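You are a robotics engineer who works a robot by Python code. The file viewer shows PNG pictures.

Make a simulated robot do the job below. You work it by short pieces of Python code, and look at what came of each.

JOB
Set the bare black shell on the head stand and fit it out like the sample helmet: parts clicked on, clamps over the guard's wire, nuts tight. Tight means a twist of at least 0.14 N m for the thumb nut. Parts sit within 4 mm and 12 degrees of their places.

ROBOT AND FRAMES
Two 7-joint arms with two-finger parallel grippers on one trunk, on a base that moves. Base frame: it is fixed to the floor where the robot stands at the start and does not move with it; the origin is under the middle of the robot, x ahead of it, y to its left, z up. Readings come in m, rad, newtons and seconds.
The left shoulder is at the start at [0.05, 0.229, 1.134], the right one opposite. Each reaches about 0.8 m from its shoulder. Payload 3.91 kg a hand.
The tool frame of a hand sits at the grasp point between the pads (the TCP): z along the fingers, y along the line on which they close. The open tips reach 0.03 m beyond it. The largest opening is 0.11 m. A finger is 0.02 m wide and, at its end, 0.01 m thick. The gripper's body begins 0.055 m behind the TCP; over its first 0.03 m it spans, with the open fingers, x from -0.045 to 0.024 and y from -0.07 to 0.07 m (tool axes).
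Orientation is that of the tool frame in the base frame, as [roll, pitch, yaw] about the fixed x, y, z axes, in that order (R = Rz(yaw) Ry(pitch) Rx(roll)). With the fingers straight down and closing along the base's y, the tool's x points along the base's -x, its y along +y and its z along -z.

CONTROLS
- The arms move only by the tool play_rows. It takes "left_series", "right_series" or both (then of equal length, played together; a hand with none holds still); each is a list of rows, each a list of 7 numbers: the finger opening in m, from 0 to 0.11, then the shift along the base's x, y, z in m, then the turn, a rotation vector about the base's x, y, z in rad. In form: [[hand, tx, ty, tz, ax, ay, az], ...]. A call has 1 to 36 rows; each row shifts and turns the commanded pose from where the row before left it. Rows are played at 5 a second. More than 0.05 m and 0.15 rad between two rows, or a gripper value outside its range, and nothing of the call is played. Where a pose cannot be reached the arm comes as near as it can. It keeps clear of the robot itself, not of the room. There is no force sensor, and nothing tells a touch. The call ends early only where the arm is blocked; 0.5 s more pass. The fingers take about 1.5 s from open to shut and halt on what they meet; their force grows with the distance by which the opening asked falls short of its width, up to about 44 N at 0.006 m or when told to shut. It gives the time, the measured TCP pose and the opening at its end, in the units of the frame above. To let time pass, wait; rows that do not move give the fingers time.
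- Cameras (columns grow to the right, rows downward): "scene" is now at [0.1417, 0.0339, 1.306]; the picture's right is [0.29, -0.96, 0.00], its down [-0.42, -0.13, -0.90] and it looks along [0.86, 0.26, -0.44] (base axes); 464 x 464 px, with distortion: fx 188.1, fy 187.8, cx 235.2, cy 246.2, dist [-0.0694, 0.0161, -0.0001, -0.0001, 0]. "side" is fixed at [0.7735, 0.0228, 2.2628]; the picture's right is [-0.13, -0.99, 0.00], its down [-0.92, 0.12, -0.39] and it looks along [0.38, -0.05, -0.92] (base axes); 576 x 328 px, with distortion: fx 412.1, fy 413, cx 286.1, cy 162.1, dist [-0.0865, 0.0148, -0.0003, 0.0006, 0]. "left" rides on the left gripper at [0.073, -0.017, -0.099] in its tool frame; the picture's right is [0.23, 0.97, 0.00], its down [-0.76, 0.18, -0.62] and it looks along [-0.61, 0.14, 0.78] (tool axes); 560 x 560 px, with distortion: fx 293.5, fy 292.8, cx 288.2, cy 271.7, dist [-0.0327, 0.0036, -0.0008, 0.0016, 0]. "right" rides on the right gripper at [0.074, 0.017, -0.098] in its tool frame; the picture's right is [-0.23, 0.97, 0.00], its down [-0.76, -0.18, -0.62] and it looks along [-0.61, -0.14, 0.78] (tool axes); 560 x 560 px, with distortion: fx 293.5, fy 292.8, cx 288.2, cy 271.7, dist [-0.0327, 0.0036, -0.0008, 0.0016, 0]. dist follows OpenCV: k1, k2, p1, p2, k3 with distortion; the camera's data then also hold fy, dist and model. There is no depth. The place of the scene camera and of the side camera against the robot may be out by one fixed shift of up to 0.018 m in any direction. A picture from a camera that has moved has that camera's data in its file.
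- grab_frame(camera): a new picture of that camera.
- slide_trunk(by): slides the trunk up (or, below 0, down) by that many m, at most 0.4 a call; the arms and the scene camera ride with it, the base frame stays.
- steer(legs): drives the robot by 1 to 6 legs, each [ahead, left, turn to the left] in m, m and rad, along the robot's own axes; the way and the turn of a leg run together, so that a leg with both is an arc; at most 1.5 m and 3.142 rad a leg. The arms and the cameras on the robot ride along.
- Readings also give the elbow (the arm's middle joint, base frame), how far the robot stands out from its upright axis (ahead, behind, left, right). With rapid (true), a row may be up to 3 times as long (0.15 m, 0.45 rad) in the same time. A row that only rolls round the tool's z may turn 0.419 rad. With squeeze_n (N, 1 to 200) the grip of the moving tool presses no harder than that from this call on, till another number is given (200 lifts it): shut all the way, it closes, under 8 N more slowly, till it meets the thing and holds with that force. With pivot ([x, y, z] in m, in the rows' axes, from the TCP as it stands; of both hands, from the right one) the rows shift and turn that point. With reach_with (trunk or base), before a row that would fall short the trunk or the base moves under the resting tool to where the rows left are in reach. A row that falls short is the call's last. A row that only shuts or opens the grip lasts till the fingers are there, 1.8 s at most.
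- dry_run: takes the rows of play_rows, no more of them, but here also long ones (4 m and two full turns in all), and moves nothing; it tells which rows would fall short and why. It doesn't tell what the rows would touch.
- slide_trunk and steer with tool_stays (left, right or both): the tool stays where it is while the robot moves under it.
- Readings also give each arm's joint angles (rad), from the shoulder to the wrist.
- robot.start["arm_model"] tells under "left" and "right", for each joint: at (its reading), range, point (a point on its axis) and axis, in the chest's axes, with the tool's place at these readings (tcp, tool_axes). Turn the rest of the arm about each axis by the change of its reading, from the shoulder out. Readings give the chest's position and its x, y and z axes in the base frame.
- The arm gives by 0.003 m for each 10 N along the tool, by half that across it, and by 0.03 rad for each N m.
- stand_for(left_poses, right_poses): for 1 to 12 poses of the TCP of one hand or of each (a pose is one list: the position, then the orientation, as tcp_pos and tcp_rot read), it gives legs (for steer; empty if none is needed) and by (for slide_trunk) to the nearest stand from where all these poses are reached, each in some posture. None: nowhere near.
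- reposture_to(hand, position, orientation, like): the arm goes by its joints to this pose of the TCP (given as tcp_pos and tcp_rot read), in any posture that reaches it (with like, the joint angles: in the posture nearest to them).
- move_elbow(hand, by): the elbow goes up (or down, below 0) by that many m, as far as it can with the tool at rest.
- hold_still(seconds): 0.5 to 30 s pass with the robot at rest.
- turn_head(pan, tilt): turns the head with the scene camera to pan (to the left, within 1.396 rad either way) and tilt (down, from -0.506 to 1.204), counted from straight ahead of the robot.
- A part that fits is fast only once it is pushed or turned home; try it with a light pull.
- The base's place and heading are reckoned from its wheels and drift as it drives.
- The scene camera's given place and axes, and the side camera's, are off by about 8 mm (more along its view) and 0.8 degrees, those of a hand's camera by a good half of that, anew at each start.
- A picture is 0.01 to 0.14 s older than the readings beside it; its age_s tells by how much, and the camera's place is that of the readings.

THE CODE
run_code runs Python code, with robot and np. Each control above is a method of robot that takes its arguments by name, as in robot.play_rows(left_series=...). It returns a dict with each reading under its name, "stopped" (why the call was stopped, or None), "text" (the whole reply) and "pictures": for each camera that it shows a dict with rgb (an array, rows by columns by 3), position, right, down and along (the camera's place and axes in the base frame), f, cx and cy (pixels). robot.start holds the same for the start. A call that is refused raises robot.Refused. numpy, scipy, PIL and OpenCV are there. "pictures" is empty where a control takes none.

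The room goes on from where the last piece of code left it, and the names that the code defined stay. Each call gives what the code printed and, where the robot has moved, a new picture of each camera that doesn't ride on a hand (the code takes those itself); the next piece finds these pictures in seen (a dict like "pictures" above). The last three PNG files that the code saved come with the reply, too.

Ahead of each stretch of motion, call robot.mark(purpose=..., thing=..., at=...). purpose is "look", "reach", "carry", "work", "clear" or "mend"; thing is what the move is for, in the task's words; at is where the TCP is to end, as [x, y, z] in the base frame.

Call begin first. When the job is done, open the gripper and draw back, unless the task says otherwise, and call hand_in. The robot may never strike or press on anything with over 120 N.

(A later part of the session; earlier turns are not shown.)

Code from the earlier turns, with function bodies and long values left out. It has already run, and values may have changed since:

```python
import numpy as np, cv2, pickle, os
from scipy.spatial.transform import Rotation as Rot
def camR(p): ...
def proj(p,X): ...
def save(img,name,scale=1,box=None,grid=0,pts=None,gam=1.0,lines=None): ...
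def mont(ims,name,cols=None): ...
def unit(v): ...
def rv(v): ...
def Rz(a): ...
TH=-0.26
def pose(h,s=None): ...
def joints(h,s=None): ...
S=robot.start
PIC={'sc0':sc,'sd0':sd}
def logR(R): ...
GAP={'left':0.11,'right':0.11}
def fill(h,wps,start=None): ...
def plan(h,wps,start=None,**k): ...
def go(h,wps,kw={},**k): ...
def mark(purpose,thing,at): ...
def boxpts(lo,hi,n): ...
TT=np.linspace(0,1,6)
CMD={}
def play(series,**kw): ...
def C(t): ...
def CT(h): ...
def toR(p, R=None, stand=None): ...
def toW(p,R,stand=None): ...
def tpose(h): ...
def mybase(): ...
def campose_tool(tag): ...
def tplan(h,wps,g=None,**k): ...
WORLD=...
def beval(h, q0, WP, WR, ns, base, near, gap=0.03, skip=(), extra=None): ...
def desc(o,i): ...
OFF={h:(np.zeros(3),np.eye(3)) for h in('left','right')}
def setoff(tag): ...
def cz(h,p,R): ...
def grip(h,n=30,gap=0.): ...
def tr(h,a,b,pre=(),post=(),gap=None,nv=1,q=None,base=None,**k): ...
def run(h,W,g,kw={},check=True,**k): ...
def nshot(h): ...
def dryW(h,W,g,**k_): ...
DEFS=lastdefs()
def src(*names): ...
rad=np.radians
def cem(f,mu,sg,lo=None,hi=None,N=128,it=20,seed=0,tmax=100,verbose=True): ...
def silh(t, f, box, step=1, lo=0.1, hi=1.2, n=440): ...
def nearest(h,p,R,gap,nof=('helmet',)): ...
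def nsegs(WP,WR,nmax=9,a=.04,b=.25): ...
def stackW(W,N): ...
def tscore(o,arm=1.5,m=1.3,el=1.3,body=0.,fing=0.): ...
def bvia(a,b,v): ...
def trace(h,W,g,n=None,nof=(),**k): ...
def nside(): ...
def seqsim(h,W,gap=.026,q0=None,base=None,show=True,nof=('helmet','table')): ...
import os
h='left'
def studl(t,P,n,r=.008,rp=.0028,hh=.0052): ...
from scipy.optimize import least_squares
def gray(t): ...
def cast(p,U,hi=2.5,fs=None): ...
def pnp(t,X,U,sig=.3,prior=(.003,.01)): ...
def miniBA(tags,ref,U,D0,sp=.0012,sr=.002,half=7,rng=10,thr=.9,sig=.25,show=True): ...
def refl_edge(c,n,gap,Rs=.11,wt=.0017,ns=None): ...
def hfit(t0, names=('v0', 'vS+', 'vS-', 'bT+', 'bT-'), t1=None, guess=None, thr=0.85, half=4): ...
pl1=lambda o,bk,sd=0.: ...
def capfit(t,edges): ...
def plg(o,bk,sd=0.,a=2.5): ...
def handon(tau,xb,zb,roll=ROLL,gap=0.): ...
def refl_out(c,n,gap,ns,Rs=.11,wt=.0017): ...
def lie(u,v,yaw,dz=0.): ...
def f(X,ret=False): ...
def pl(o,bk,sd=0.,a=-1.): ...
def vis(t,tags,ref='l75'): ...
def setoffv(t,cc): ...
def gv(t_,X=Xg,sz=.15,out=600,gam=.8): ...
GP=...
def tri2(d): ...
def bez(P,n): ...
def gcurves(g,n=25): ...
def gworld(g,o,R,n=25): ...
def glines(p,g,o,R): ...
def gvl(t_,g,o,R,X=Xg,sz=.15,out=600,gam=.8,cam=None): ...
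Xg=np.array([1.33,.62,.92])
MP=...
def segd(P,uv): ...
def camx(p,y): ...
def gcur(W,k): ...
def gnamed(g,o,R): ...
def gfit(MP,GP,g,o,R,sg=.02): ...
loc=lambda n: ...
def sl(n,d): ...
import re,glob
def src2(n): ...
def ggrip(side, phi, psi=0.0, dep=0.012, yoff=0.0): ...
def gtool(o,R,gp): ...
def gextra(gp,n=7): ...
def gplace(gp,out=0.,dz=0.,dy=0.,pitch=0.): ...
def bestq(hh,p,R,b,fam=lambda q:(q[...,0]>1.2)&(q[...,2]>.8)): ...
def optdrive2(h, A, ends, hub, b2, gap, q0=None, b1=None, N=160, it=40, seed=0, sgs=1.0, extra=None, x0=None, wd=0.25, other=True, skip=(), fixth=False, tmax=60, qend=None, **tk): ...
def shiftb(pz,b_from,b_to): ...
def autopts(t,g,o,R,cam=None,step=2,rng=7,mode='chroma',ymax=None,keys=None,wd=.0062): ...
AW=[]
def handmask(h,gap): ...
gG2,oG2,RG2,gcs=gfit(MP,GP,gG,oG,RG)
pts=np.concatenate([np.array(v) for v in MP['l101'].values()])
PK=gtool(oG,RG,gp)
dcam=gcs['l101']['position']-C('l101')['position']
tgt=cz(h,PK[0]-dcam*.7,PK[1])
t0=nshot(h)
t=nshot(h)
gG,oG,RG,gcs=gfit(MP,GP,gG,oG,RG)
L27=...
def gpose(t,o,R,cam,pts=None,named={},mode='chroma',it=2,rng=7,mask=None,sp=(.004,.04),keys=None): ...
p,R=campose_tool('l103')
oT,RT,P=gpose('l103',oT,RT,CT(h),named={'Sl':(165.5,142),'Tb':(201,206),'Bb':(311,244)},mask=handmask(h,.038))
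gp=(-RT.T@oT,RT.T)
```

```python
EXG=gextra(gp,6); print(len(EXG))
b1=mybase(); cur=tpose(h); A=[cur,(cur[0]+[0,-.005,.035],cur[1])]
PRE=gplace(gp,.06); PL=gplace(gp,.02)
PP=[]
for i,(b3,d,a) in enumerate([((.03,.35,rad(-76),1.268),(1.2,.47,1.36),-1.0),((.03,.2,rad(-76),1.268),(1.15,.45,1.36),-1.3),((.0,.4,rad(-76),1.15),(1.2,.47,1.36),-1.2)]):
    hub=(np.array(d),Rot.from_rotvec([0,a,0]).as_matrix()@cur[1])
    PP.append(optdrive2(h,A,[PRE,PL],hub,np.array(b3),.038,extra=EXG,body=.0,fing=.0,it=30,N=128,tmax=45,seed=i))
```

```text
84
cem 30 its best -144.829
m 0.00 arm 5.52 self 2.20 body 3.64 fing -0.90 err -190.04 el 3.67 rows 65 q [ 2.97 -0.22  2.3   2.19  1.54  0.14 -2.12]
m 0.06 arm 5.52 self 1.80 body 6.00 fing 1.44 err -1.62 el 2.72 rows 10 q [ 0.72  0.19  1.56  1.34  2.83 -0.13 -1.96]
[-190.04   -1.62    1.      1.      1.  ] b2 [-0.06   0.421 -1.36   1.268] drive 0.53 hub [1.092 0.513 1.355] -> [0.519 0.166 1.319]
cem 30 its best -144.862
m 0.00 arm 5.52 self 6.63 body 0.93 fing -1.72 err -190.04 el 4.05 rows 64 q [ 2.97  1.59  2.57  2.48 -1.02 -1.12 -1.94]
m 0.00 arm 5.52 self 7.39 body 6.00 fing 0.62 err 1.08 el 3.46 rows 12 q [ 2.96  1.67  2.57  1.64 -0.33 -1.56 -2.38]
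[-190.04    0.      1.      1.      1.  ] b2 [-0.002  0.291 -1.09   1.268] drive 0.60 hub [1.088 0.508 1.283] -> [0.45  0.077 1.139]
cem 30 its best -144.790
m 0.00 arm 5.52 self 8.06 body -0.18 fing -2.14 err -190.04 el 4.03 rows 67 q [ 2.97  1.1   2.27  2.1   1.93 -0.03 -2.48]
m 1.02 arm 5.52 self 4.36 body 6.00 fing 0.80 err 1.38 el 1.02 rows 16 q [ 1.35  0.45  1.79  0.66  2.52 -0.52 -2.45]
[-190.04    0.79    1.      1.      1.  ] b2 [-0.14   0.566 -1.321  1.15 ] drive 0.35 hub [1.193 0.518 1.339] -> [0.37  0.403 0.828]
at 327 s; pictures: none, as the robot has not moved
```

```python
print(cur,CMD[h],pose(h)[0],b1)
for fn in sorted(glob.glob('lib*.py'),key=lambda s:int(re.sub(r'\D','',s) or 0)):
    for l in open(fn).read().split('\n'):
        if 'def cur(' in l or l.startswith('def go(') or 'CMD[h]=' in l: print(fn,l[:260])
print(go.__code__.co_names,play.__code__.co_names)
```

```text
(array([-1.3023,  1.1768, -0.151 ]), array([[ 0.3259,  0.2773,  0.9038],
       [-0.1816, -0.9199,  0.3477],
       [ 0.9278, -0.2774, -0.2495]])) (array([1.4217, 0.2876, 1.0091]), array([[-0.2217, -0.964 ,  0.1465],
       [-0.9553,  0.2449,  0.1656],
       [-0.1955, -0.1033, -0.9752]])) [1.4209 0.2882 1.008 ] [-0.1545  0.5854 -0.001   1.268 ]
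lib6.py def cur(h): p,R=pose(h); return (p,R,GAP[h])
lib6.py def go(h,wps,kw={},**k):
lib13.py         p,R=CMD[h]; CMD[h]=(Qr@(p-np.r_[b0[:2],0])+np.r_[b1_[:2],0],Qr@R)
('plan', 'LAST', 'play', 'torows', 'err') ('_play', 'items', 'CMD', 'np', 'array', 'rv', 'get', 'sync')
at 327 s; pictures: none, as the robot has not moved
```

```python
oGT,RGT=oT.copy(),RT.copy()
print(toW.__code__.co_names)
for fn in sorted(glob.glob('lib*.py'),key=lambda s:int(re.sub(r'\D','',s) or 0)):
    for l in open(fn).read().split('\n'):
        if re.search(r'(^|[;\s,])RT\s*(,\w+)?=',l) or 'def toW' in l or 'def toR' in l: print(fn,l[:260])
# all globals that helper functions use
import types
used={}
def names_of(c):
    s=set(c.co_names)
    for k_ in c.co_consts:
        if isinstance(k_,types.CodeType): s|=names_of(k_)
    return s
for n_,f_ in list(globals().items()):
    if isinstance(f_,types.FunctionType) and f_.__globals__ is globals():
        for u_ in names_of(f_.__code__):
            if u_ in globals() and not isinstance(globals()[u_],(types.FunctionType,types.ModuleType)): used.setdefault(u_,[]).append(n_)
print({k_:v[:2] for k_,v in used.items()})
```

```text
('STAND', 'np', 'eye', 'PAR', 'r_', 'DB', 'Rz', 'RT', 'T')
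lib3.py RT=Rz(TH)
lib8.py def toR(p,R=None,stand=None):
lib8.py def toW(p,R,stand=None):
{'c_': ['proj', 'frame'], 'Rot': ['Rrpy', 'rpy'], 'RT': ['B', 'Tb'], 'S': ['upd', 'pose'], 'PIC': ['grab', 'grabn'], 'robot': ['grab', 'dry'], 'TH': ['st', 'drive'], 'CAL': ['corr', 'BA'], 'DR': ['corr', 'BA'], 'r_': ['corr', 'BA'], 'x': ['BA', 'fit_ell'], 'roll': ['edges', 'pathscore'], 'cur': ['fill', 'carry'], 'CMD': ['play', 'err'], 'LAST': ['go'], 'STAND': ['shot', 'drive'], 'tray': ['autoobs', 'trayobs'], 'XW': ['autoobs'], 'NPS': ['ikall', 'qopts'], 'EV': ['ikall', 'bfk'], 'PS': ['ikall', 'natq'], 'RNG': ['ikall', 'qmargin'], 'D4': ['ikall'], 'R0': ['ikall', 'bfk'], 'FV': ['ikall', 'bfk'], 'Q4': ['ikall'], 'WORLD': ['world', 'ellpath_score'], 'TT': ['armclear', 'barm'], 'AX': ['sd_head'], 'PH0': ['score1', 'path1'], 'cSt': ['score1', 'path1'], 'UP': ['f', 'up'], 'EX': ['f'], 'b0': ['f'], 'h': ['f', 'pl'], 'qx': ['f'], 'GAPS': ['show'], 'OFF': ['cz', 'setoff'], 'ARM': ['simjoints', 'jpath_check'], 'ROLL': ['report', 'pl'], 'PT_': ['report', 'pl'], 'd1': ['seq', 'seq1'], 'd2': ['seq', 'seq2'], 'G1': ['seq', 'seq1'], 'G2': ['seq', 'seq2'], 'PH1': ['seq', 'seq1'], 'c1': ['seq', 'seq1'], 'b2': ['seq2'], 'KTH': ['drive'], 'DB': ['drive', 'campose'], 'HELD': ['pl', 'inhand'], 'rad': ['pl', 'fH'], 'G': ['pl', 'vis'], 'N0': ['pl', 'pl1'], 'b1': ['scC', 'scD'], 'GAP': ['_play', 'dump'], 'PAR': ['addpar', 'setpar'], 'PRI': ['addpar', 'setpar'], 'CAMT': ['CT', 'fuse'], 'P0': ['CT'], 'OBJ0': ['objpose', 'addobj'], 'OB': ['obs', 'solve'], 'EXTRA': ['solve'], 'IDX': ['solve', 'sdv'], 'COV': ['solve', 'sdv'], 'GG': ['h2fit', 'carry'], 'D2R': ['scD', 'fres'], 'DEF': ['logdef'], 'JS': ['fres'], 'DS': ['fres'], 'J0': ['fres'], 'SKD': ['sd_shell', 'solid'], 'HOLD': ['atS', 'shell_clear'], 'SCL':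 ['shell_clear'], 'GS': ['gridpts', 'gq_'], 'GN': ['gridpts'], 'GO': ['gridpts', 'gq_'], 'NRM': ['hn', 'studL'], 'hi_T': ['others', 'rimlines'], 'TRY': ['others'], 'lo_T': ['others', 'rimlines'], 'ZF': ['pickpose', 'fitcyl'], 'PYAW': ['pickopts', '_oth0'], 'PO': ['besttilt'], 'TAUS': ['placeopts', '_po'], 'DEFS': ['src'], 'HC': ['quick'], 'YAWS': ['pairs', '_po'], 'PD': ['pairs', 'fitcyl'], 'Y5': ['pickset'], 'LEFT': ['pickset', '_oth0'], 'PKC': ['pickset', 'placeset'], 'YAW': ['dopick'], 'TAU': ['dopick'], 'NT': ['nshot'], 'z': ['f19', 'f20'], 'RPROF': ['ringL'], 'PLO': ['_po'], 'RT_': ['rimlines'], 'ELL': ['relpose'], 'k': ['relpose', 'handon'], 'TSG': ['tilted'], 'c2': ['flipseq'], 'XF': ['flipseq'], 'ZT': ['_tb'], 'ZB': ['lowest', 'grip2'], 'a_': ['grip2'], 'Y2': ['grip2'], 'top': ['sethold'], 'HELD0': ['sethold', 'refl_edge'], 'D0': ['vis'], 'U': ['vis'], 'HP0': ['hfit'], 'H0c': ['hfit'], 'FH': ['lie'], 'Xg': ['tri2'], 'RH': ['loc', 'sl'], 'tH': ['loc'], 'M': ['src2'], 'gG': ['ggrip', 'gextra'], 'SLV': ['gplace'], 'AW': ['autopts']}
at 327 s; pictures: none, as the robot has not moved
```

```python
RT=Rz(TH)
print(type(DEFS),DEFS.get('cur') if isinstance(DEFS,dict) else len(DEFS)); src('cur')
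os.system('grep -n "def cur" *.py *.txt > g.txt'); print(open('g.txt').read()[:1500])
print(tpose(h)[0],mybase(),[n_ for n_ in('cur','src2') if n_ in globals()],'SLV' , 'PL' in used, 'PRE' in used)
import dis
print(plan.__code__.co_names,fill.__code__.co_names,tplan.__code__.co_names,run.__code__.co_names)
```

```text
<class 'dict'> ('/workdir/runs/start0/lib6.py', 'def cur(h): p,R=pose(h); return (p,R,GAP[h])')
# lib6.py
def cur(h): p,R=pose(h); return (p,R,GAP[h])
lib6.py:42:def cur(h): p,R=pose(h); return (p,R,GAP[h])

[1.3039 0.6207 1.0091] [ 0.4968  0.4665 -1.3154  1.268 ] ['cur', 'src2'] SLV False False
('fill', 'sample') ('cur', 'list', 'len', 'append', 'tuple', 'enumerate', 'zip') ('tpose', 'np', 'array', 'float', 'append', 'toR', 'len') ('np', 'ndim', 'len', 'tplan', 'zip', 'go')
at 327 s; pictures: none, as the robot has not moved
```

```python
L27+='''
def cur(h): return (CMD[h][0].copy(),CMD[h][1].copy(),GAP[h])
'''
exec(L27.replace('AW=[]','AW=[]')); open('lib27.py','w').write(L27)
PROT={n_:globals()[n_] for n_ in list(globals()) if isinstance(globals()[n_],types.FunctionType) and n_ not in('f','m','pl','pl1','plg','vis')}
PROT.update({n_:globals()[n_] for n_ in 'RT TH NPS EV PS RNG D4 R0 FV Q4 TT AX UP ARM KTH CAMT P0 GS GN GO NRM ZF ZB NT SKD TRY RT_ hi_T lo_T PD TAUS YAWS'.split()})
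def guard_():
    bad=[n_ for n_,v in PROT.items() if globals().get(n_) is not v]
    if bad: print('CHANGED NAMES',bad)
b1=mybase(); c0=tpose(h); A=[c0,(c0[0]+[0,-.005,.035],c0[1])]
PRE=gplace(gp,.06); PL=gplace(gp,.02)
PP=[]
for i,(b3,d,a) in enumerate([((.03,.35,rad(-76),1.268),(1.2,.47,1.36),-1.0),((.03,.2,rad(-76),1.268),(1.15,.45,1.36),-1.3),((.0,.4,rad(-76),1.15),(1.2,.47,1.36),-1.2)]):
    hub=(np.array(d),Rot.from_rotvec([0,a,0]).as_matrix()@c0[1])
    PP.append(optdrive2(h,A,[PRE,PL],hub,np.array(b3),.038,extra=EXG,body=.0,fing=.0,it=30,N=128,tmax=45,seed=i))
```

```text
cem 30 its best 0.433
m 1.81 arm 1.36 self 4.57 body 1.78 fing 1.17 err 1.47 el 1.63 rows 11 q [ 2.26  0.14  1.09  1.39  1.05  1.29 -2.17]
m 0.78 arm 5.52 self 1.45 body 6.00 fing 1.12 err 1.27 el 3.27 rows 11 q [ 0.55 -0.03  1.54  1.71  2.61  0.02 -1.57]
[0.91 0.6  1.   1.   1.  ] b2 [ 0.02   0.388 -1.382  1.268] drive 0.50 hub [1.208 0.427 1.448] -> [0.726 0.302 1.448]
cem 30 its best 0.303
m 1.39 arm 1.36 self 4.67 body 1.74 fing 1.07 err 1.47 el 1.63 rows 10 q [ 1.76  0.02  1.09  1.75  1.02  0.93 -1.64]
m 0.54 arm 5.52 self 1.16 body 6.00 fing 1.14 err 1.26 el 3.98 rows 9 q [-0.18  0.    1.45  1.84  2.64  0.2  -0.89]
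[0.91 0.41 1.   1.   1.  ] b2 [ 0.055  0.18  -1.305  1.268] drive 0.53 hub [1.188 0.438 1.375] -> [0.746 0.158 1.375]
cem 30 its best 0.705
m 1.25 arm 1.36 self 4.37 body 1.83 fing 1.25 err 1.46 el 1.63 rows 9 q [ 1.86 -0.03  1.28  1.83  1.29  0.68 -1.75]
m 1.31 arm 5.52 self 3.65 body 6.00 fing 1.43 err 1.04 el 3.56 rows 5 q [ 0.95  0.12  1.5   1.67  2.46  0.1  -1.83]
[0.91 1.   1.   1.   1.  ] b2 [-0.019  0.49  -1.461  1.15 ] drive 0.55 hub [1.22  0.416 1.34 ] -> [0.69  0.335 1.222]
at 327 s; pictures: none, as the robot has not moved
```

```python
qe_=lambda q,b:np.abs(q[:,5])/.4
P2s=[]
for i,(z,sd_) in enumerate([(1.15,0),(1.12,1),(1.17,2)]):
    hub=(np.array((1.2,.47,1.36)),Rot.from_rotvec([0,-1.2,0]).as_matrix()@c0[1])
    P2s.append(optdrive2(h,A,[PRE,PL,gplace(gp,.012)],hub,np.array((.0,.4,rad(-76),z)),.038,extra=EXG,body=.0,fing=.1,it=35,N=128,tmax=50,seed=sd_,x0=PP[2]['x'],sgs=.7,qend=qe_))
```

```text
cem 35 its best 0.703
m 1.20 arm 1.36 self 3.97 body 1.56 fing 1.36 err 1.46 el 1.63 rows 9 q [ 2.05 -0.04  1.45  1.94  1.56  0.47 -2.06]
m 1.30 arm 5.52 self 4.28 body 6.00 fing 1.15 err 1.04 el 3.66 rows 7 q [ 1.42  0.16  1.88  1.71  1.23 -0.4  -1.04]
[0.91 1.   1.   1.   1.   1.  ] b2 [ 0.004  0.507 -1.497  1.15 ] drive 0.54 hub [1.225 0.425 1.324] -> [0.713 0.334 1.206]
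cem 35 its best 0.704
m 1.24 arm 1.36 self 4.57 body 1.29 fing 0.99 err 1.45 el 1.63 rows 10 q [ 1.68 -0.03  1.2   1.79  1.13  0.74 -1.37]
m 1.22 arm 5.52 self 2.87 body 6.00 fing 0.98 err 0.94 el 4.04 rows 6 q [ 0.73  0.11  1.43  1.98  2.49  0.39 -1.7 ]
[0.91 0.94 1.   1.   1.   0.97] b2 [ 0.043  0.469 -1.554  1.12 ] drive 0.51 hub [1.213 0.407 1.343] -> [0.725 0.242 1.195]
cem 35 its best 0.696
m 1.21 arm 1.36 self 4.48 body 1.83 fing 1.10 err 1.47 el 1.63 rows 9 q [ 1.76 -0.04  1.23  1.78  1.2   0.73 -1.53]
m 1.30 arm 5.52 self 3.28 body 6.00 fing 0.93 err 1.46 el 3.01 rows 6 q [ 0.77  0.16  1.24  1.45  1.25  0.4  -0.42]
[0.91 1.   1.   1.   1.   1.  ] b2 [-0.005  0.585 -1.508  1.17 ] drive 0.56 hub [1.219 0.398 1.341] -> [0.691 0.38  1.243]
at 327 s; pictures: none, as the robot has not moved
```

```python
P2=P2s[0]; W=P2['W1']; print([w[0].round(3) for w in W]); print(dryW(h,W,0.)['text'])
def traceg(h,W,ex,g=0.,**k):
    s,ps=plan(h,tplan(h,[(p,R,g) for p,R in W[1:]]),**k); o=[]
    for x in ps:
        p,R=toW(x[0],x[1]); P=p+ex[:,:3]@R.T; d={k_:float((f(P)-ex[:,3]).min()) for k_,f in WORLD.items()}; k_=min(d,key=d.get); o.append('%s %.0f'%(k_[:4],d[k_]*1e3))
    print(o)
traceg(h,W,EXG)
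mark('carry','face guard',toR(gplace(gp)[0])); run(h,W,0.); t=nshot(h); print(t)
save(PIC[t],'a.png',2,lines=glines(CT(h),gG,oGT,RGT),grid=40)
```

```text
[array([1.304, 0.621, 1.009]), array([1.304, 0.616, 1.044]), array([1.249, 0.496, 1.182]), array([1.225, 0.425, 1.324])]
11 rows: every row is in reach
every row is in reach
['tabl 21', 'wall 41', 'samp 35', 'wall 35', 'wall 34', 'wall 34', 'wall 34', 'wall 36', 'wall 39', 'wall 43', 'wall 45']
left at [1.221  0.4472 1.3244] meas-cmd mm [-2.2  0.3  0.7] deg [-0.4  -0.06  0.08] gap 0.0001 q [ 2.01 -0.04  1.42  1.95  1.6   0.51 -2.07] elb [0.81 0.22 1.4 ] cz 1.2673
l104
at 330 s; pictures: scene, side, a.png
```

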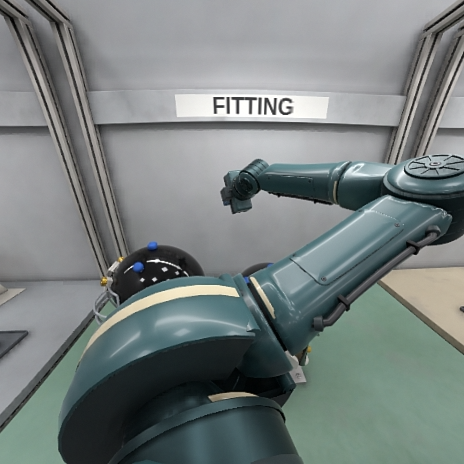

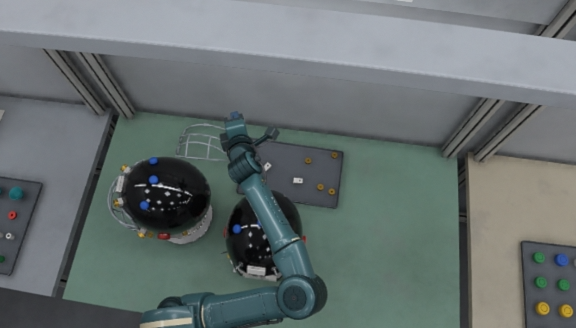

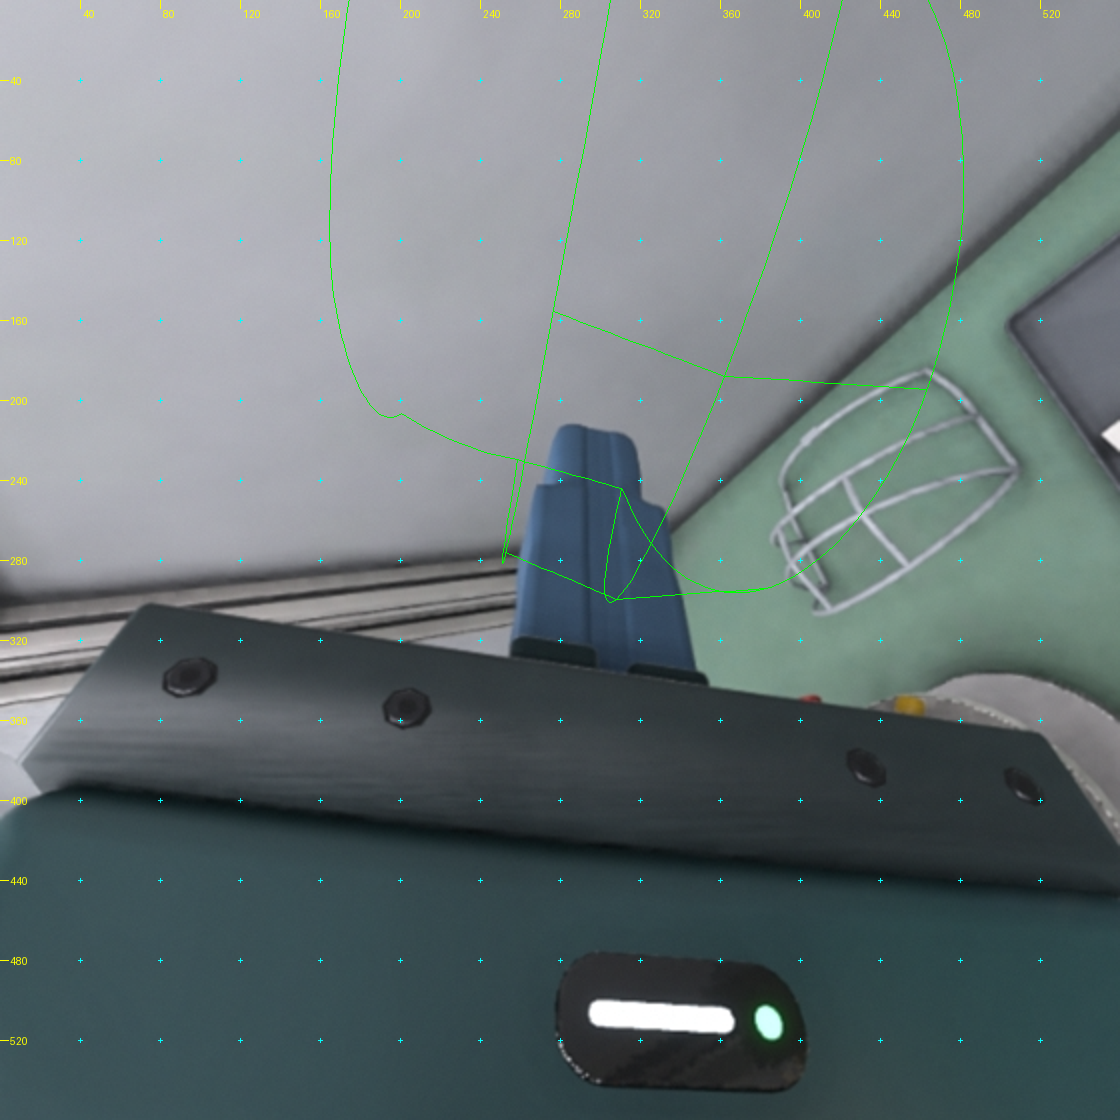

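```python
td=nside(); GP2={'Ta':{'l104':(464,185.5)},'Ma':{'l104':(488,207.5)},'Ba':{'l104':(508,235)},'Sl':{'l104':(405,218.5)}}
cq=C('l104')
def fpose(x):
    o_=oG+np.r_[x[:2],0]; R_=Rz(x[2])@RG; N=gnamed(gG,o_,R_); return np.concatenate([proj(cq,N[n])-d['l104'] for n,d in GP2.items()])
s=least_squares(fpose,np.zeros(3),x_scale=.01); print(s.x,s.fun.round(1)); oG0,RG0=oG.copy(),RG.copy()
o1,R1=oG+np.r_[s.x[:2],0],Rz(s.x[2])@RG
o1,R1,P=gpose('l104',o1,R1,cq,named={n:d['l104'] for n,d in GP2.items()},rng=3,mask=handmask(h,0.),sp=(.002,.01)); print(o1,R1.round(3))
mont([gvl('l104',gG,o1,R1,Xg,out=800),gvl(td,gG,o1,R1,Xg,out=800)],'a.png')
```

```text
[ 0.0027 -0.0129  0.0147] [-0.8 -0.3  0.2  0.5  0.7  0.2 -0.3 -0.5]
gpose n 128 res 0.25 sd [0.4 0.5 0.9 0.2 0.2 0.2]
[1.394  0.6108 0.9356] [[-0.019  0.021  1.   ]
 [ 0.009 -1.     0.021]
 [ 1.     0.01   0.018]]
at 330 s; pictures: a.png
```

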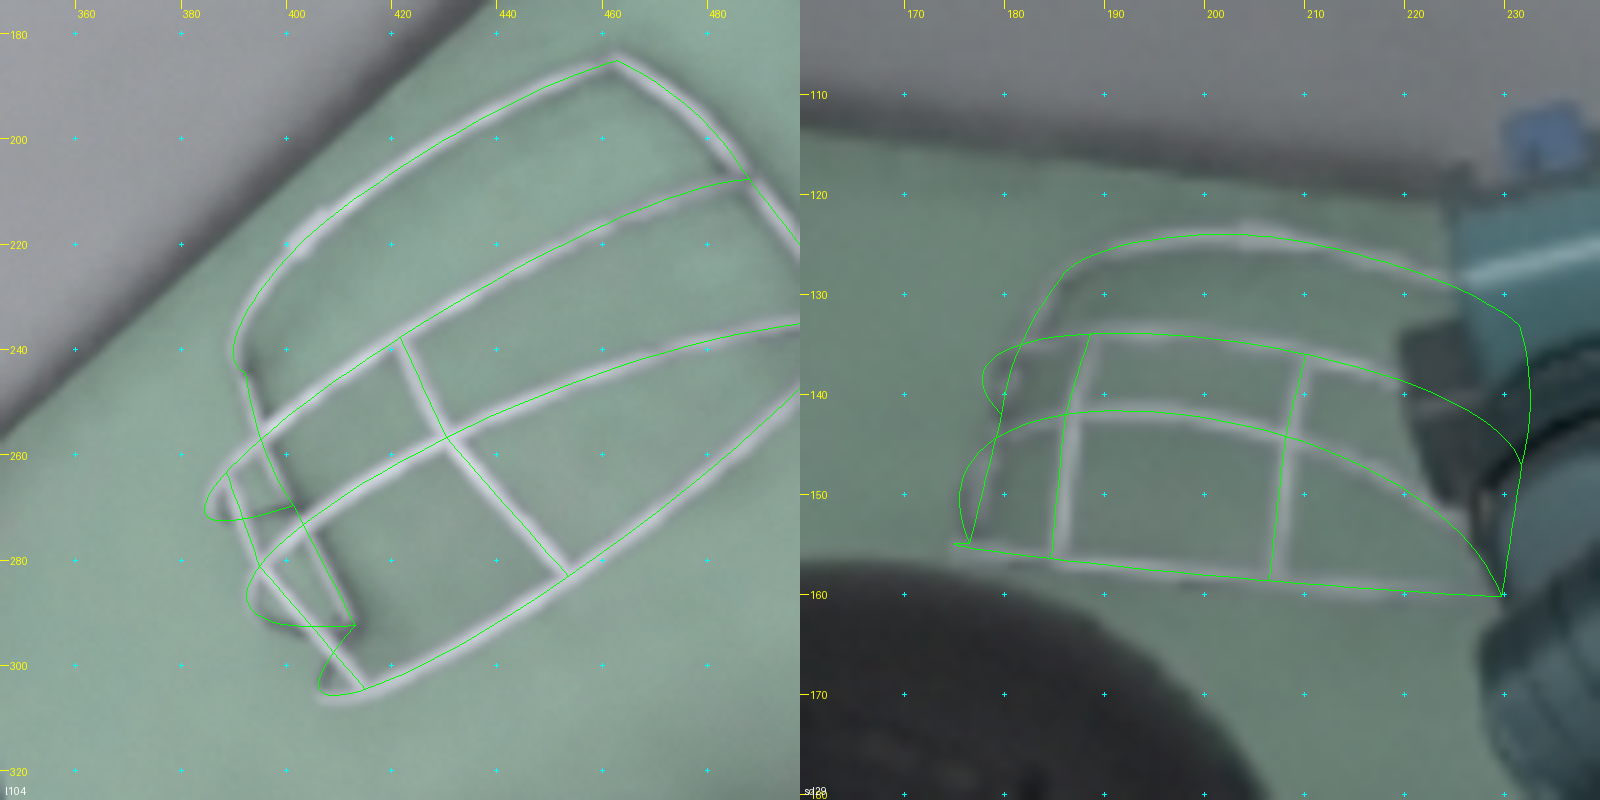

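```python
oG,RG=np.array([1.3938,.6108,.9368]),R1
L27+='''
def ggrip3(side,sk=0.,psi=0.,dep=.008,yoff=0.):
    # pinch across the upper and the lower front bar; sk: skew (fingers tipped toward the brow)
    cv=gcurves(gG,41); a,b=[np.array([np.interp(abs(yoff),cv[w][::-1,1][:25],cv[w][::-1,j][:25]) for j in range(3)])*[1,np.sign(yoff),1] for w in('w1+','w3+')]; c=(a+b)/2; e=unit(a-b); phi=np.arctan2(e[0],e[2])+sk
    z=np.array([-np.cos(phi),0,np.sin(phi)]); x=np.array([0,side,0.]); y=np.cross(z,x); R=np.c_[x,y,z]@Rot.from_rotvec([0,psi,0]).as_matrix()
    return c-R[:,2]*dep,R
'''
exec(L27); open('lib27.py','w').write(L27)
for sk in(0,-3):
  for psi in(0,-12,-25):
    for dep in(.004,.014):
        g_=ggrip3(1,rad(sk),rad(psi),dep); pk=gtool(oG,RG,g_); print(sk,psi,dep,pk[0].round(3),nearest(h,*pk,.105,()),'%.2f'%bestq(h,*pk,mybase())[0])
fs=WORLD['sample']
mont([save(C(t_),None,2.5,(300,180,560,440),lines=silh(t_,fs,(300,180,560,440),2,.03,.6),grid=40) for t_ in ('l101','l102')],'a.png')
```

```text
0 0 0.004 [1.282 0.609 0.992] {'sample': (7.2, [-24, 68, -102])} 0.27
0 0 0.014 [1.281 0.609 1.002] {'sample': (8.6, [-24, 68, -78])} 0.34
0 -12 0.004 [1.282 0.608 0.992] {'sample': (11.5, [-24, 68, -78])} 0.44
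0 -12 0.014 [1.281 0.606 1.002] {'sample': (12.8, [-24, 68, -78])} 0.52
0 -25 0.004 [1.282 0.607 0.992] {'sample': (24.4, [-24, 68, -55])} 0.50
0 -25 0.014 [1.281 0.603 1.001] {'sample': (23.7, [-24, 68, -55])} 0.54
-3 0 0.004 [1.282 0.609 0.992] {'sample': (13.4, [-24, 68, -102])} 0.29
-3 0 0.014 [1.281 0.609 1.002] {'sample': (12.2, [-24, 68, -78])} 0.36
-3 -12 0.004 [1.282 0.608 0.992] {'sample': (15.1, [-24, 68, -78])} 0.46
-3 -12 0.014 [1.281 0.606 1.002] {'sample': (17.1, [-24, 68, -55])} 0.54
-3 -25 0.004 [1.282 0.607 0.992] {'sample': (24.9, [-24, 68, -55])} 0.49
-3 -25 0.014 [1.282 0.603 1.001] {'sample': (25.0, [-24, 68, -55])} 0.52
at 330 s; pictures: a.png
```

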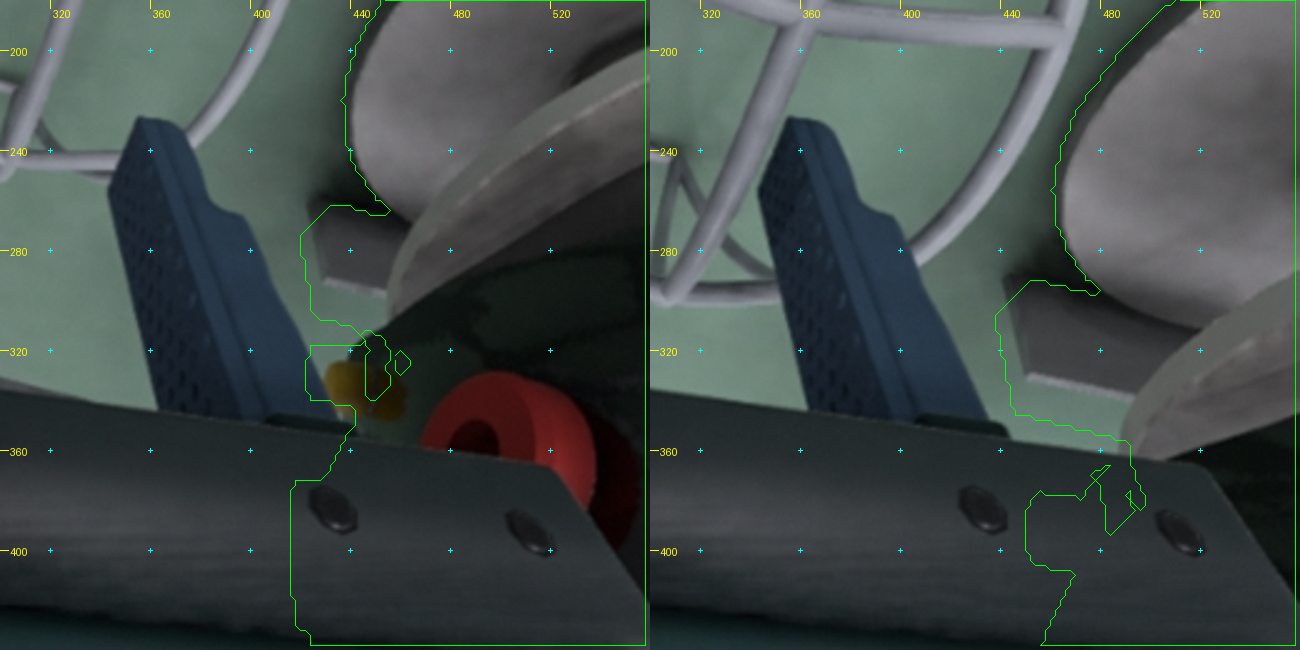

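```python
gp=ggrip3(1,0.,rad(-22),.005); PK=gtool(oG,RG,gp); HV=(PK[0]-PK[1][:,2]*.04+[.004,0,0],PK[1]); print(nearest(h,*PK,.105,()),nearest(h,*HV,.105,()),nearest(h,*gplace(gp),.105,()))
OFF[h]=(np.zeros(3),np.eye(3))
W,qe,s=tr(h,tpose(h),HV,gap=.105,near=[2],it=6,N=128); print([w[0].round(3) for w in W]); trace(h,W,[.08,.106]); _=seqsim(h,W+[PK],.105); print(dryW(h,W+[PK],.105)['text'])
```

```text
{'sample': (22.1, [-24, 68, -55])} {'sample': (29.9, [-24, 68, -78])} {'helmet': (39.6, [10, -52, 30])}
1.00 m 2.42 arm 1.00 self 4.36 body 2.07 fing 2.14 err 1.49 el 2.28 rows 8 q [ 1.74  0.87  1.84  1.16  1.03  0.93 -2.05]
[array([1.225, 0.425, 1.324]), array([1.273, 0.54 , 1.178]), array([1.281, 0.592, 1.029])]
0 [1.23  0.438 1.307] {}
1 [1.24  0.461 1.278] {}
2 [1.25  0.484 1.249] {}
3 [1.259 0.508 1.219] {}
4 [1.268 0.53  1.186] {}
5 [1.274 0.549 1.149] {}
6 [1.277 0.564 1.109] {'sample': (38.5, [-24, 62, -55])}
7 [1.279 0.578 1.069] {'sample': (31.1, [-24, 66, -55])}
8 [1.28  0.588 1.041] {'sample': (28.7, [-24, 68, -78])}
9 [1.281 0.592 1.029] {'sample': (28.7, [-24, 69, -78])}
1 m 0.44 arm 0.138 self 4.36 err 1.5 [ 2.05  0.55  1.51  1.51  1.24  0.9  -1.98] {}
2 m 0.72 arm 0.025 self 6.99 err 1.5 [ 1.74  0.87  1.84  1.16  1.03  0.93 -2.05] {'sample': (28.2, [-24, 68, -78])}
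3 m 0.61 arm 0.005 self 8.18 err 1.5 [ 1.65  0.94  1.96  1.11  1.03  0.87 -2.04] {'sample': (22.1, [-24, 68, -55])}
11 rows: every row is in reach
every row is in reach
at 330 s; pictures: scene, side
```

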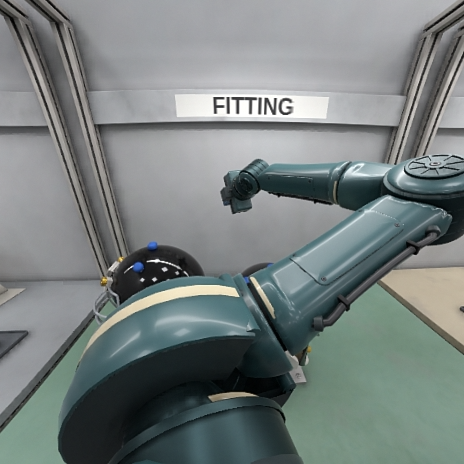

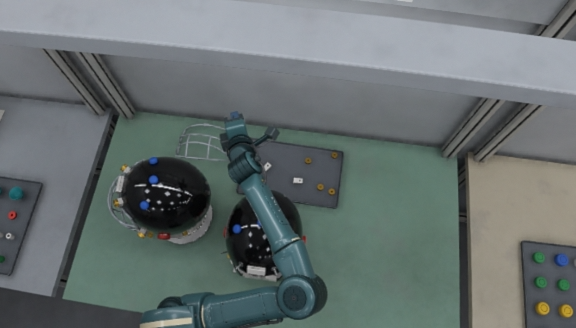

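```python
opts=[]
for psi,dep in((-22,.009),(-17,.009),(-12,.009)):
    gp=ggrip3(1,rad(-1),rad(psi),dep); PK=gtool(oG,RG,gp); HV=(PK[0]-PK[1][:,2]*.04+[.004,0,0],PK[1])
    def f(X,ret=False):
        n=len(X); W=stackW([tpose(h),bvia(tpose(h),HV,X),HV,PK],n); s,o=beval(h,joints(h),*W,nsegs(*W),mybase(),[3],.105)
        if ret:
            PT=o['PT'][0,-1]; Pp=np.concatenate([PT[0]+(PT[1]-PT[0])*TT[3:,None],PT[1]+(PT[2]-PT[1])*TT[1:,None]]); print(desc(o,0),{k_:(g(Pp)*1e3).round().tolist() for k_,g in WORLD.items() if k_ in('sample','helmet')}); return list(zip(W[0][0],W[1][0]))
        return tscore(o,arm=1.4)-.01*o['rows']
    x,_=cem(f,np.zeros(6),[.04]*3+[.3]*3,it=20,verbose=False); W=f(x[None],True); opts.append((gp,PK,HV,W)); print(psi,nearest(h,*PK,.105,()),x.round(2))
```

```text
m 1.31 arm 1.40 self 4.16 body 1.48 fing 1.03 err 1.41 el 2.11 rows 25 q [ 1.94  1.01  2.    1.09  0.62  0.77 -1.87] {'sample': [190.0, 178.0, 198.0, 140.0, 110.0, 93.0, 94.0, 111.0], 'helmet': [126.0, 123.0, 126.0, 93.0, 127.0, 155.0, 187.0, 200.0]}
-22 {'sample': (21.6, [-24, 68, -55])} [-0.08  0.04  0.13 -0.99  0.39  1.18]
m 1.60 arm 1.41 self 4.45 body 1.43 fing 1.00 err 1.47 el 1.98 rows 14 q [ 1.93  1.02  1.96  1.09  0.79  0.82 -2.01] {'sample': [187.0, 175.0, 176.0, 135.0, 104.0, 87.0, 88.0, 106.0], 'helmet': [123.0, 123.0, 129.0, 93.0, 135.0, 164.0, 198.0, 200.0]}
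-17 {'sample': (18.4, [-24, 68, -78])} [-0.01  0.13  0.1  -0.34  0.35  0.51]
m 2.15 arm 1.40 self 4.49 body 1.36 fing 1.39 err 1.49 el 2.09 rows 9 q [ 1.88  1.04  1.92  1.09  1.    0.9  -2.15] {'sample': [183.0, 169.0, 168.0, 127.0, 96.0, 80.0, 83.0, 102.0], 'helmet': [97.0, 112.0, 121.0, 93.0, 141.0, 171.0, 200.0, 200.0]}
-12 {'sample': (12.9, [-24, 68, -78])} [ 0.02  0.07  0.06 -0.12  0.03  0.22]
at 330 s; pictures: none, as the robot has not moved
```

```python
gp=ggrip3(1,rad(-1),rad(-15),.009); PK=gtool(oG,RG,gp); HV=(PK[0]-PK[1][:,2]*.04+[.004,0,0],PK[1])
def f(X,ret=False):
    n=len(X); W=stackW([tpose(h),bvia(tpose(h),HV,X),HV,PK],n); s,o=beval(h,joints(h),*W,nsegs(*W),mybase(),[3],.105)
    if ret: print(desc(o,0)); return list(zip(W[0][0],W[1][0]))
    return tscore(o,arm=1.2)-.015*o['rows']
x,_=cem(f,np.zeros(6),[.03]*3+[.2]*3,it=20,verbose=False); W=f(x[None],True); print(x.round(2),nearest(h,*PK,.105,())); trace(h,W[:3],[.085,.106]); print(dryW(h,W,.105)['text'])
mark('mend','face guard',toR(PK[0])); run(h,W[:3],[.085,.106]); t=nshot(h); print(t); p=C(t)
mont([save(p,None,2,lines=glines(p,gG,oG,RG),grid=40)],'a.png'); _=seqsim(h,[tpose(h),PK],.105)
```

```text
m 2.09 arm 1.20 self 4.42 body 1.16 fing 1.10 err 1.49 el 2.10 rows 10 q [ 1.87  1.02  1.94  1.09  0.93  0.87 -2.09]
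[ 0.    0.11  0.08 -0.12  0.05  0.36] {'sample': (16.0, [-24, 68, -78])}
0 [1.229 0.447 1.316] {}
1 [1.235 0.488 1.302] {}
2 [1.241 0.528 1.287] {}
3 [1.248 0.568 1.273] {}
4 [1.255 0.601 1.247] {}
5 [1.261 0.612 1.207] {}
6 [1.266 0.609 1.164] {'sample': (36.9, [-24, 63, -55])}
7 [1.271 0.605 1.121] {'sample': (25.4, [-24, 65, -55])}
8 [1.276 0.601 1.078] {'sample': (22.1, [-24, 67, -55])}
9 [1.279 0.598 1.048] {'sample': (23.5, [-24, 68, -78])}
10 [1.281 0.597 1.035] {'sample': (25.7, [-24, 69, -55])}
13 rows: every row is in reach
every row is in reach
left at [1.2739 0.6202 1.0363] meas-cmd mm [-3.3  1.2  1.3] deg [0.06 0.05 0.06] gap 0.1059 q [ 1.97  0.94  1.81  1.17  0.95  0.92 -2.12] elb [1.02 0.41 1.33] cz 1.2674
l105
1 m 0.62 arm 0.030 self 8.39 err 1.5 [ 1.87  1.02  1.94  1.09  0.93  0.87 -2.09] {'sample': (16.0, [-24, 68, -78])}
at 332 s; pictures: scene, side, a.png
```

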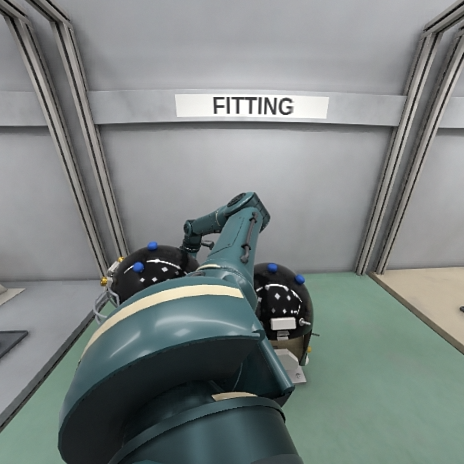

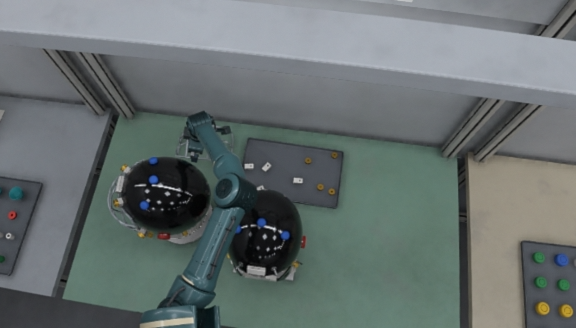

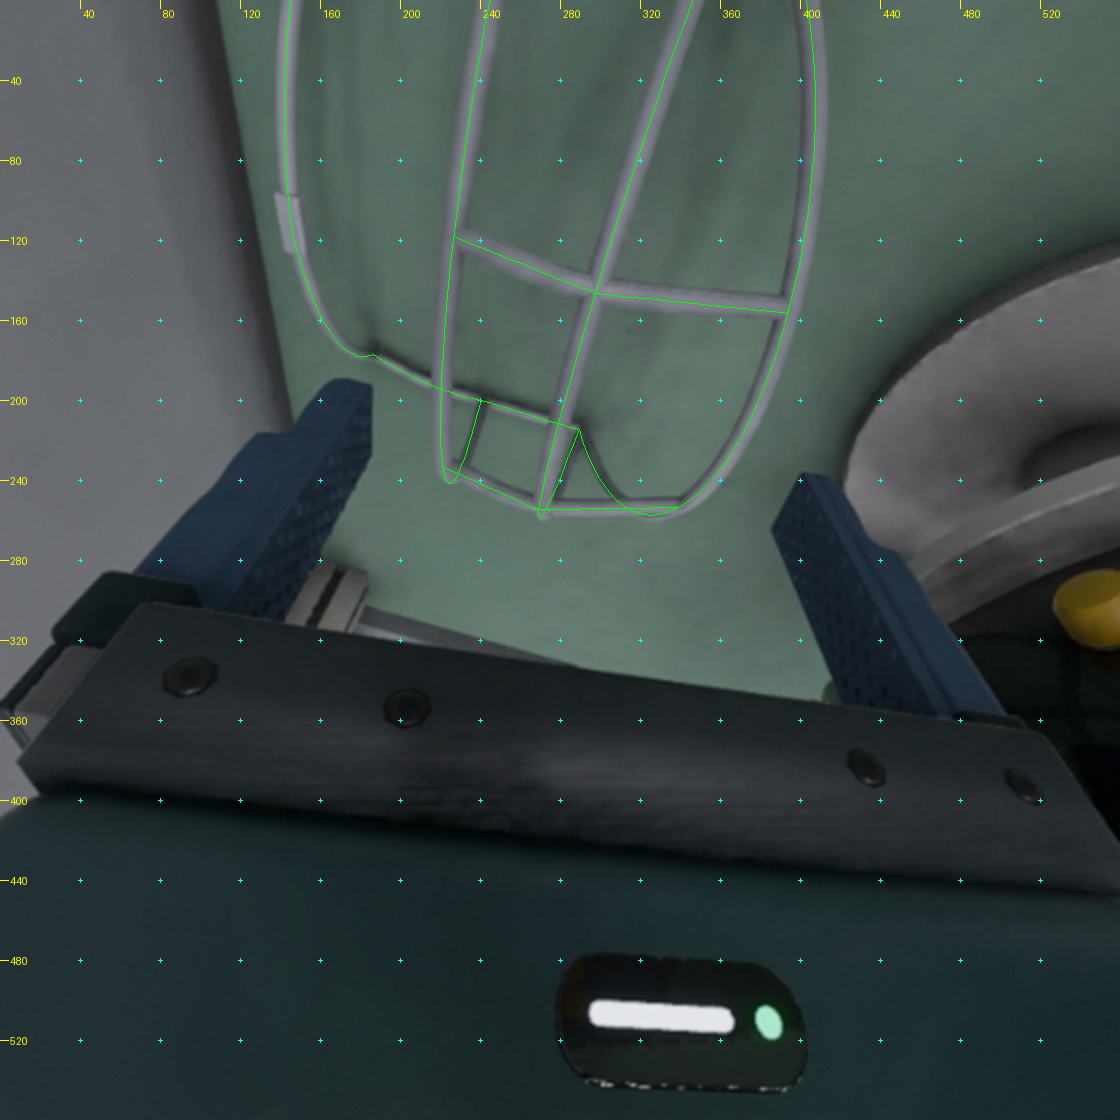

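```python
oG,RG,P=gpose(t,oG,RG,C(t),named={'Sl':(144.7,111.5)},mask=handmask(h,.106),rng=5,sp=(.002,.01)); print(oG)
PK=gtool(oG,RG,gp); setoff(t); OFF[h]=(OFF[h][0]*.7,OFF[h][1]); print(nearest(h,*PK,.105,()))
run(h,[tpose(h),cz(h,*PK)],.106,v=.025); t0=nshot(h); grip(h,200); t=nshot(h); print(S['left_finger_gap'],t0,t)
p,R=campose_tool(t); oGT,RGT=R.T@(oG-p),R.T@RG
oGT,RGT,P=gpose(t,oGT,RGT,CT(h),mask=handmask(h,.089)); print(oGT*1e3)
c0=tpose(h); mark('carry','face guard',toR(gplace(gp)[0])); run(h,[c0,(c0[0]+[.003,-.006,.025],c0[1])],0.,v=.02); t1=nshot(h); print(S['left_finger_gap'])
mont([save(PIC[t_],None,1.6,(0,0,560,400),lines=glines(CT(h),gG,oGT,RGT),grid=40) for t_ in(t,t1)],'a.png')
```

```text
gpose n 100 res 0.41 sd [0.1 0.2 0.1 0.1 0.1 0.1]
[1.3937 0.6114 0.9361]
offset cmd-true mm [ 3.2 -1.7 -1.6] deg [-0.06  0.05 -0.03]
{'sample': (16.4, [-24, 68, -78])}
left at [1.2784 0.628  0.9965] meas-cmd mm [-1.6  0.2  1.7] deg [ 0.14 -0.17  0.16] gap 0.1059 q [ 1.88  1.02  1.94  1.1   0.93  0.87 -2.08] elb [1.03 0.43 1.3 ] cz 1.2673
0.0891 l106 l107
gpose n 85 res 0.59 sd [0.2 0.1 0.1 0.1 0.1 0.1]
[  17.5644 -103.515    71.837 ]
left at [1.2815 0.6227 1.0198] meas-cmd mm [-1.6  0.8 -0. ] deg [0.22 0.29 0.16] gap 0.0891 q [ 1.92  0.99  1.87  1.1   0.93  0.92 -2.08] elb [1.03 0.42 1.31] cz 1.268
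0.0891
at 335 s; pictures: scene, side, a.png
```

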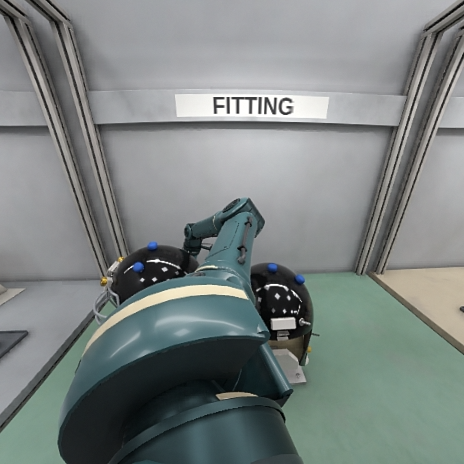

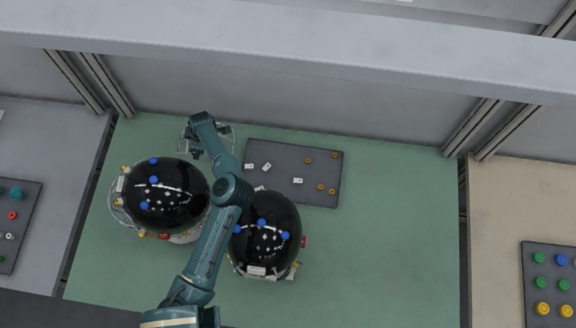

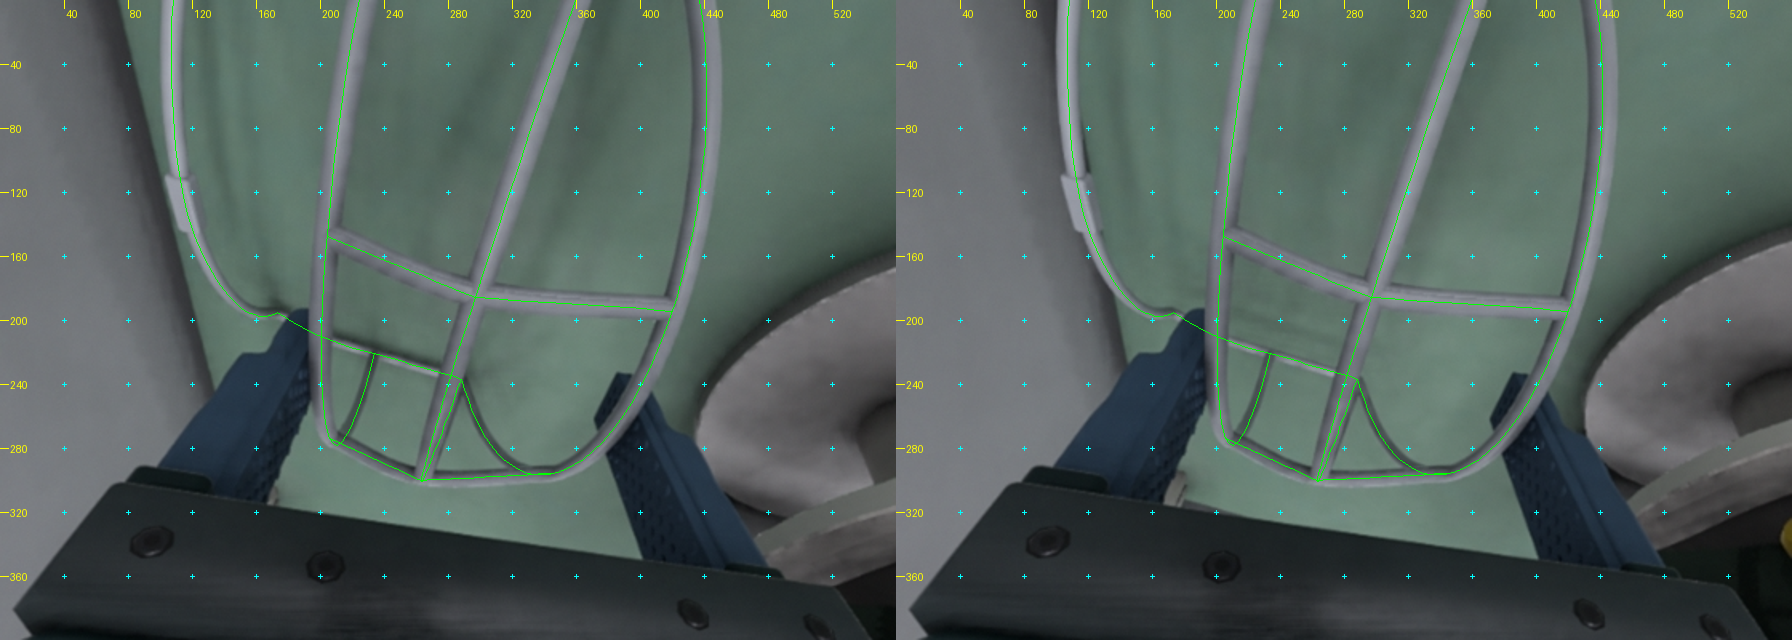

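```python
gp=(-RGT.T@oGT,RGT.T); EXG=gextra(gp,6); yT=RGT[:,1]
_ts=tscore
def tscore2(o,**k): return np.minimum(_ts(o,**k),1.5-np.abs((o['R']@yT)[...,2]).max(1)/.4)
tscore=tscore2
c0=tpose(h); A=[c0]; PRE=gplace(gp,.06); PL=gplace(gp,.02); P2s=[]
try:
  for i,(z,sd_) in enumerate([(1.15,0),(1.13,1),(1.17,2)]):
    hub=(np.array((1.2,.45,1.32)),Rz(rad(0))@Rot.from_rotvec([0,-1.2,0]).as_matrix()@c0[1])
    P2s.append(optdrive2(h,A,[PRE,PL,gplace(gp,.012)],hub,np.array((.0,.5,rad(-84),z)),.089,extra=EXG,body=.0,fing=.1,arm=1.2,it=35,N=128,tmax=50,seed=sd_,qend=qe_))
finally: tscore=_ts
guard_()
```

```text
cem 35 its best 0.797
m 1.31 arm 2.67 self 4.70 body 1.48 fing 1.29 err 1.48 el 2.63 rows 8 q [ 1.65 -0.01  1.27  1.76  0.95  0.73 -1.27]
m 1.31 arm 4.50 self 4.29 body 5.15 fing 1.29 err 1.16 el 4.11 rows 5 q [ 1.57  0.19  2.12  1.91  1.24 -0.7  -1.08]
[1. 1. 1. 1. 1. 1.] b2 [ 0.073  0.486 -1.547  1.15 ] drive 0.48 hub [1.213 0.421 1.316] -> [0.759 0.278 1.198]
cem 35 its best 0.784
m 1.30 arm 2.88 self 4.41 body 1.06 fing 1.33 err 1.48 el 2.59 rows 8 q [ 1.89 -0.01  1.33  1.9   1.12  0.52 -1.68]
m 1.43 arm 4.50 self 4.37 body 5.15 fing 1.10 err 1.01 el 3.57 rows 6 q [ 1.7   0.37  2.11  1.68  1.14 -0.73 -1.24]
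[1. 1. 1. 1. 1. 1.] b2 [-0.002  0.468 -1.483  1.13 ] drive 0.54 hub [1.206 0.469 1.338] -> [0.698 0.352 1.2  ]
cem 35 its best 0.777
m 1.38 arm 2.92 self 4.71 body 1.20 fing 1.16 err 1.48 el 2.58 rows 8 q [ 1.75  0.01  1.28  1.78  1.01  0.73 -1.38]
m 1.30 arm 4.50 self 3.18 body 5.15 fing 0.96 err 1.42 el 3.07 rows 6 q [ 0.67  0.19  1.32  1.48  1.22  0.4  -0.3 ]
[1. 1. 1. 1. 1. 1.] b2 [ 0.006  0.552 -1.544  1.17 ] drive 0.56 hub [1.212 0.439 1.323] -> [0.696 0.363 1.225]
CHANGED NAMES ['cur', 'bez', 'gcurves', 'gworld', 'glines', 'segd', 'camx', 'gcur', 'gnamed', 'ggrip', 'gtool', 'gextra', 'optdrive2', 'shiftb', 'autopts', 'handmask', 'gpose']
at 335 s; pictures: none, as the robot has not moved
```

```python
def reprot():
    for n_ in PROT:
        if isinstance(PROT[n_],types.FunctionType): PROT[n_]=globals()[n_]
reprot(); P2=P2s[0]; W=P2['W1']; print([w[0].round(3) for w in W]); print(dryW(h,W,0.)['text']); traceg(h,W,EXG,v=.04,w=.12)
run(h,W,0.,v=.04,w=.12); t=nshot(h); print(t,S['left_finger_gap'])
save(PIC[t],'a.png',2,lines=glines(CT(h),gG,oGT,RGT),grid=40)
```

```text
[array([1.287, 0.599, 1.02 ]), array([1.23 , 0.477, 1.162]), array([1.213, 0.421, 1.316])]
10 rows: every row is in reach
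every row is in reach
['wall 34', 'wall 32', 'wall 31', 'wall 32', 'wall 34', 'wall 34', 'wall 35', 'wall 36', 'wall 39', 'wall 43', 'wall 45']
left at [1.21   0.4438 1.3162] meas-cmd mm [-0.6  0.6 -0. ] deg [-0.25 -0.01  0.11] gap 0.0891 q [ 1.66 -0.01  1.26  1.77  0.95  0.73 -1.28] elb [0.82 0.2  1.3 ] cz 1.2672
l109 0.0891
at 338 s; pictures: scene, side, a.png
```

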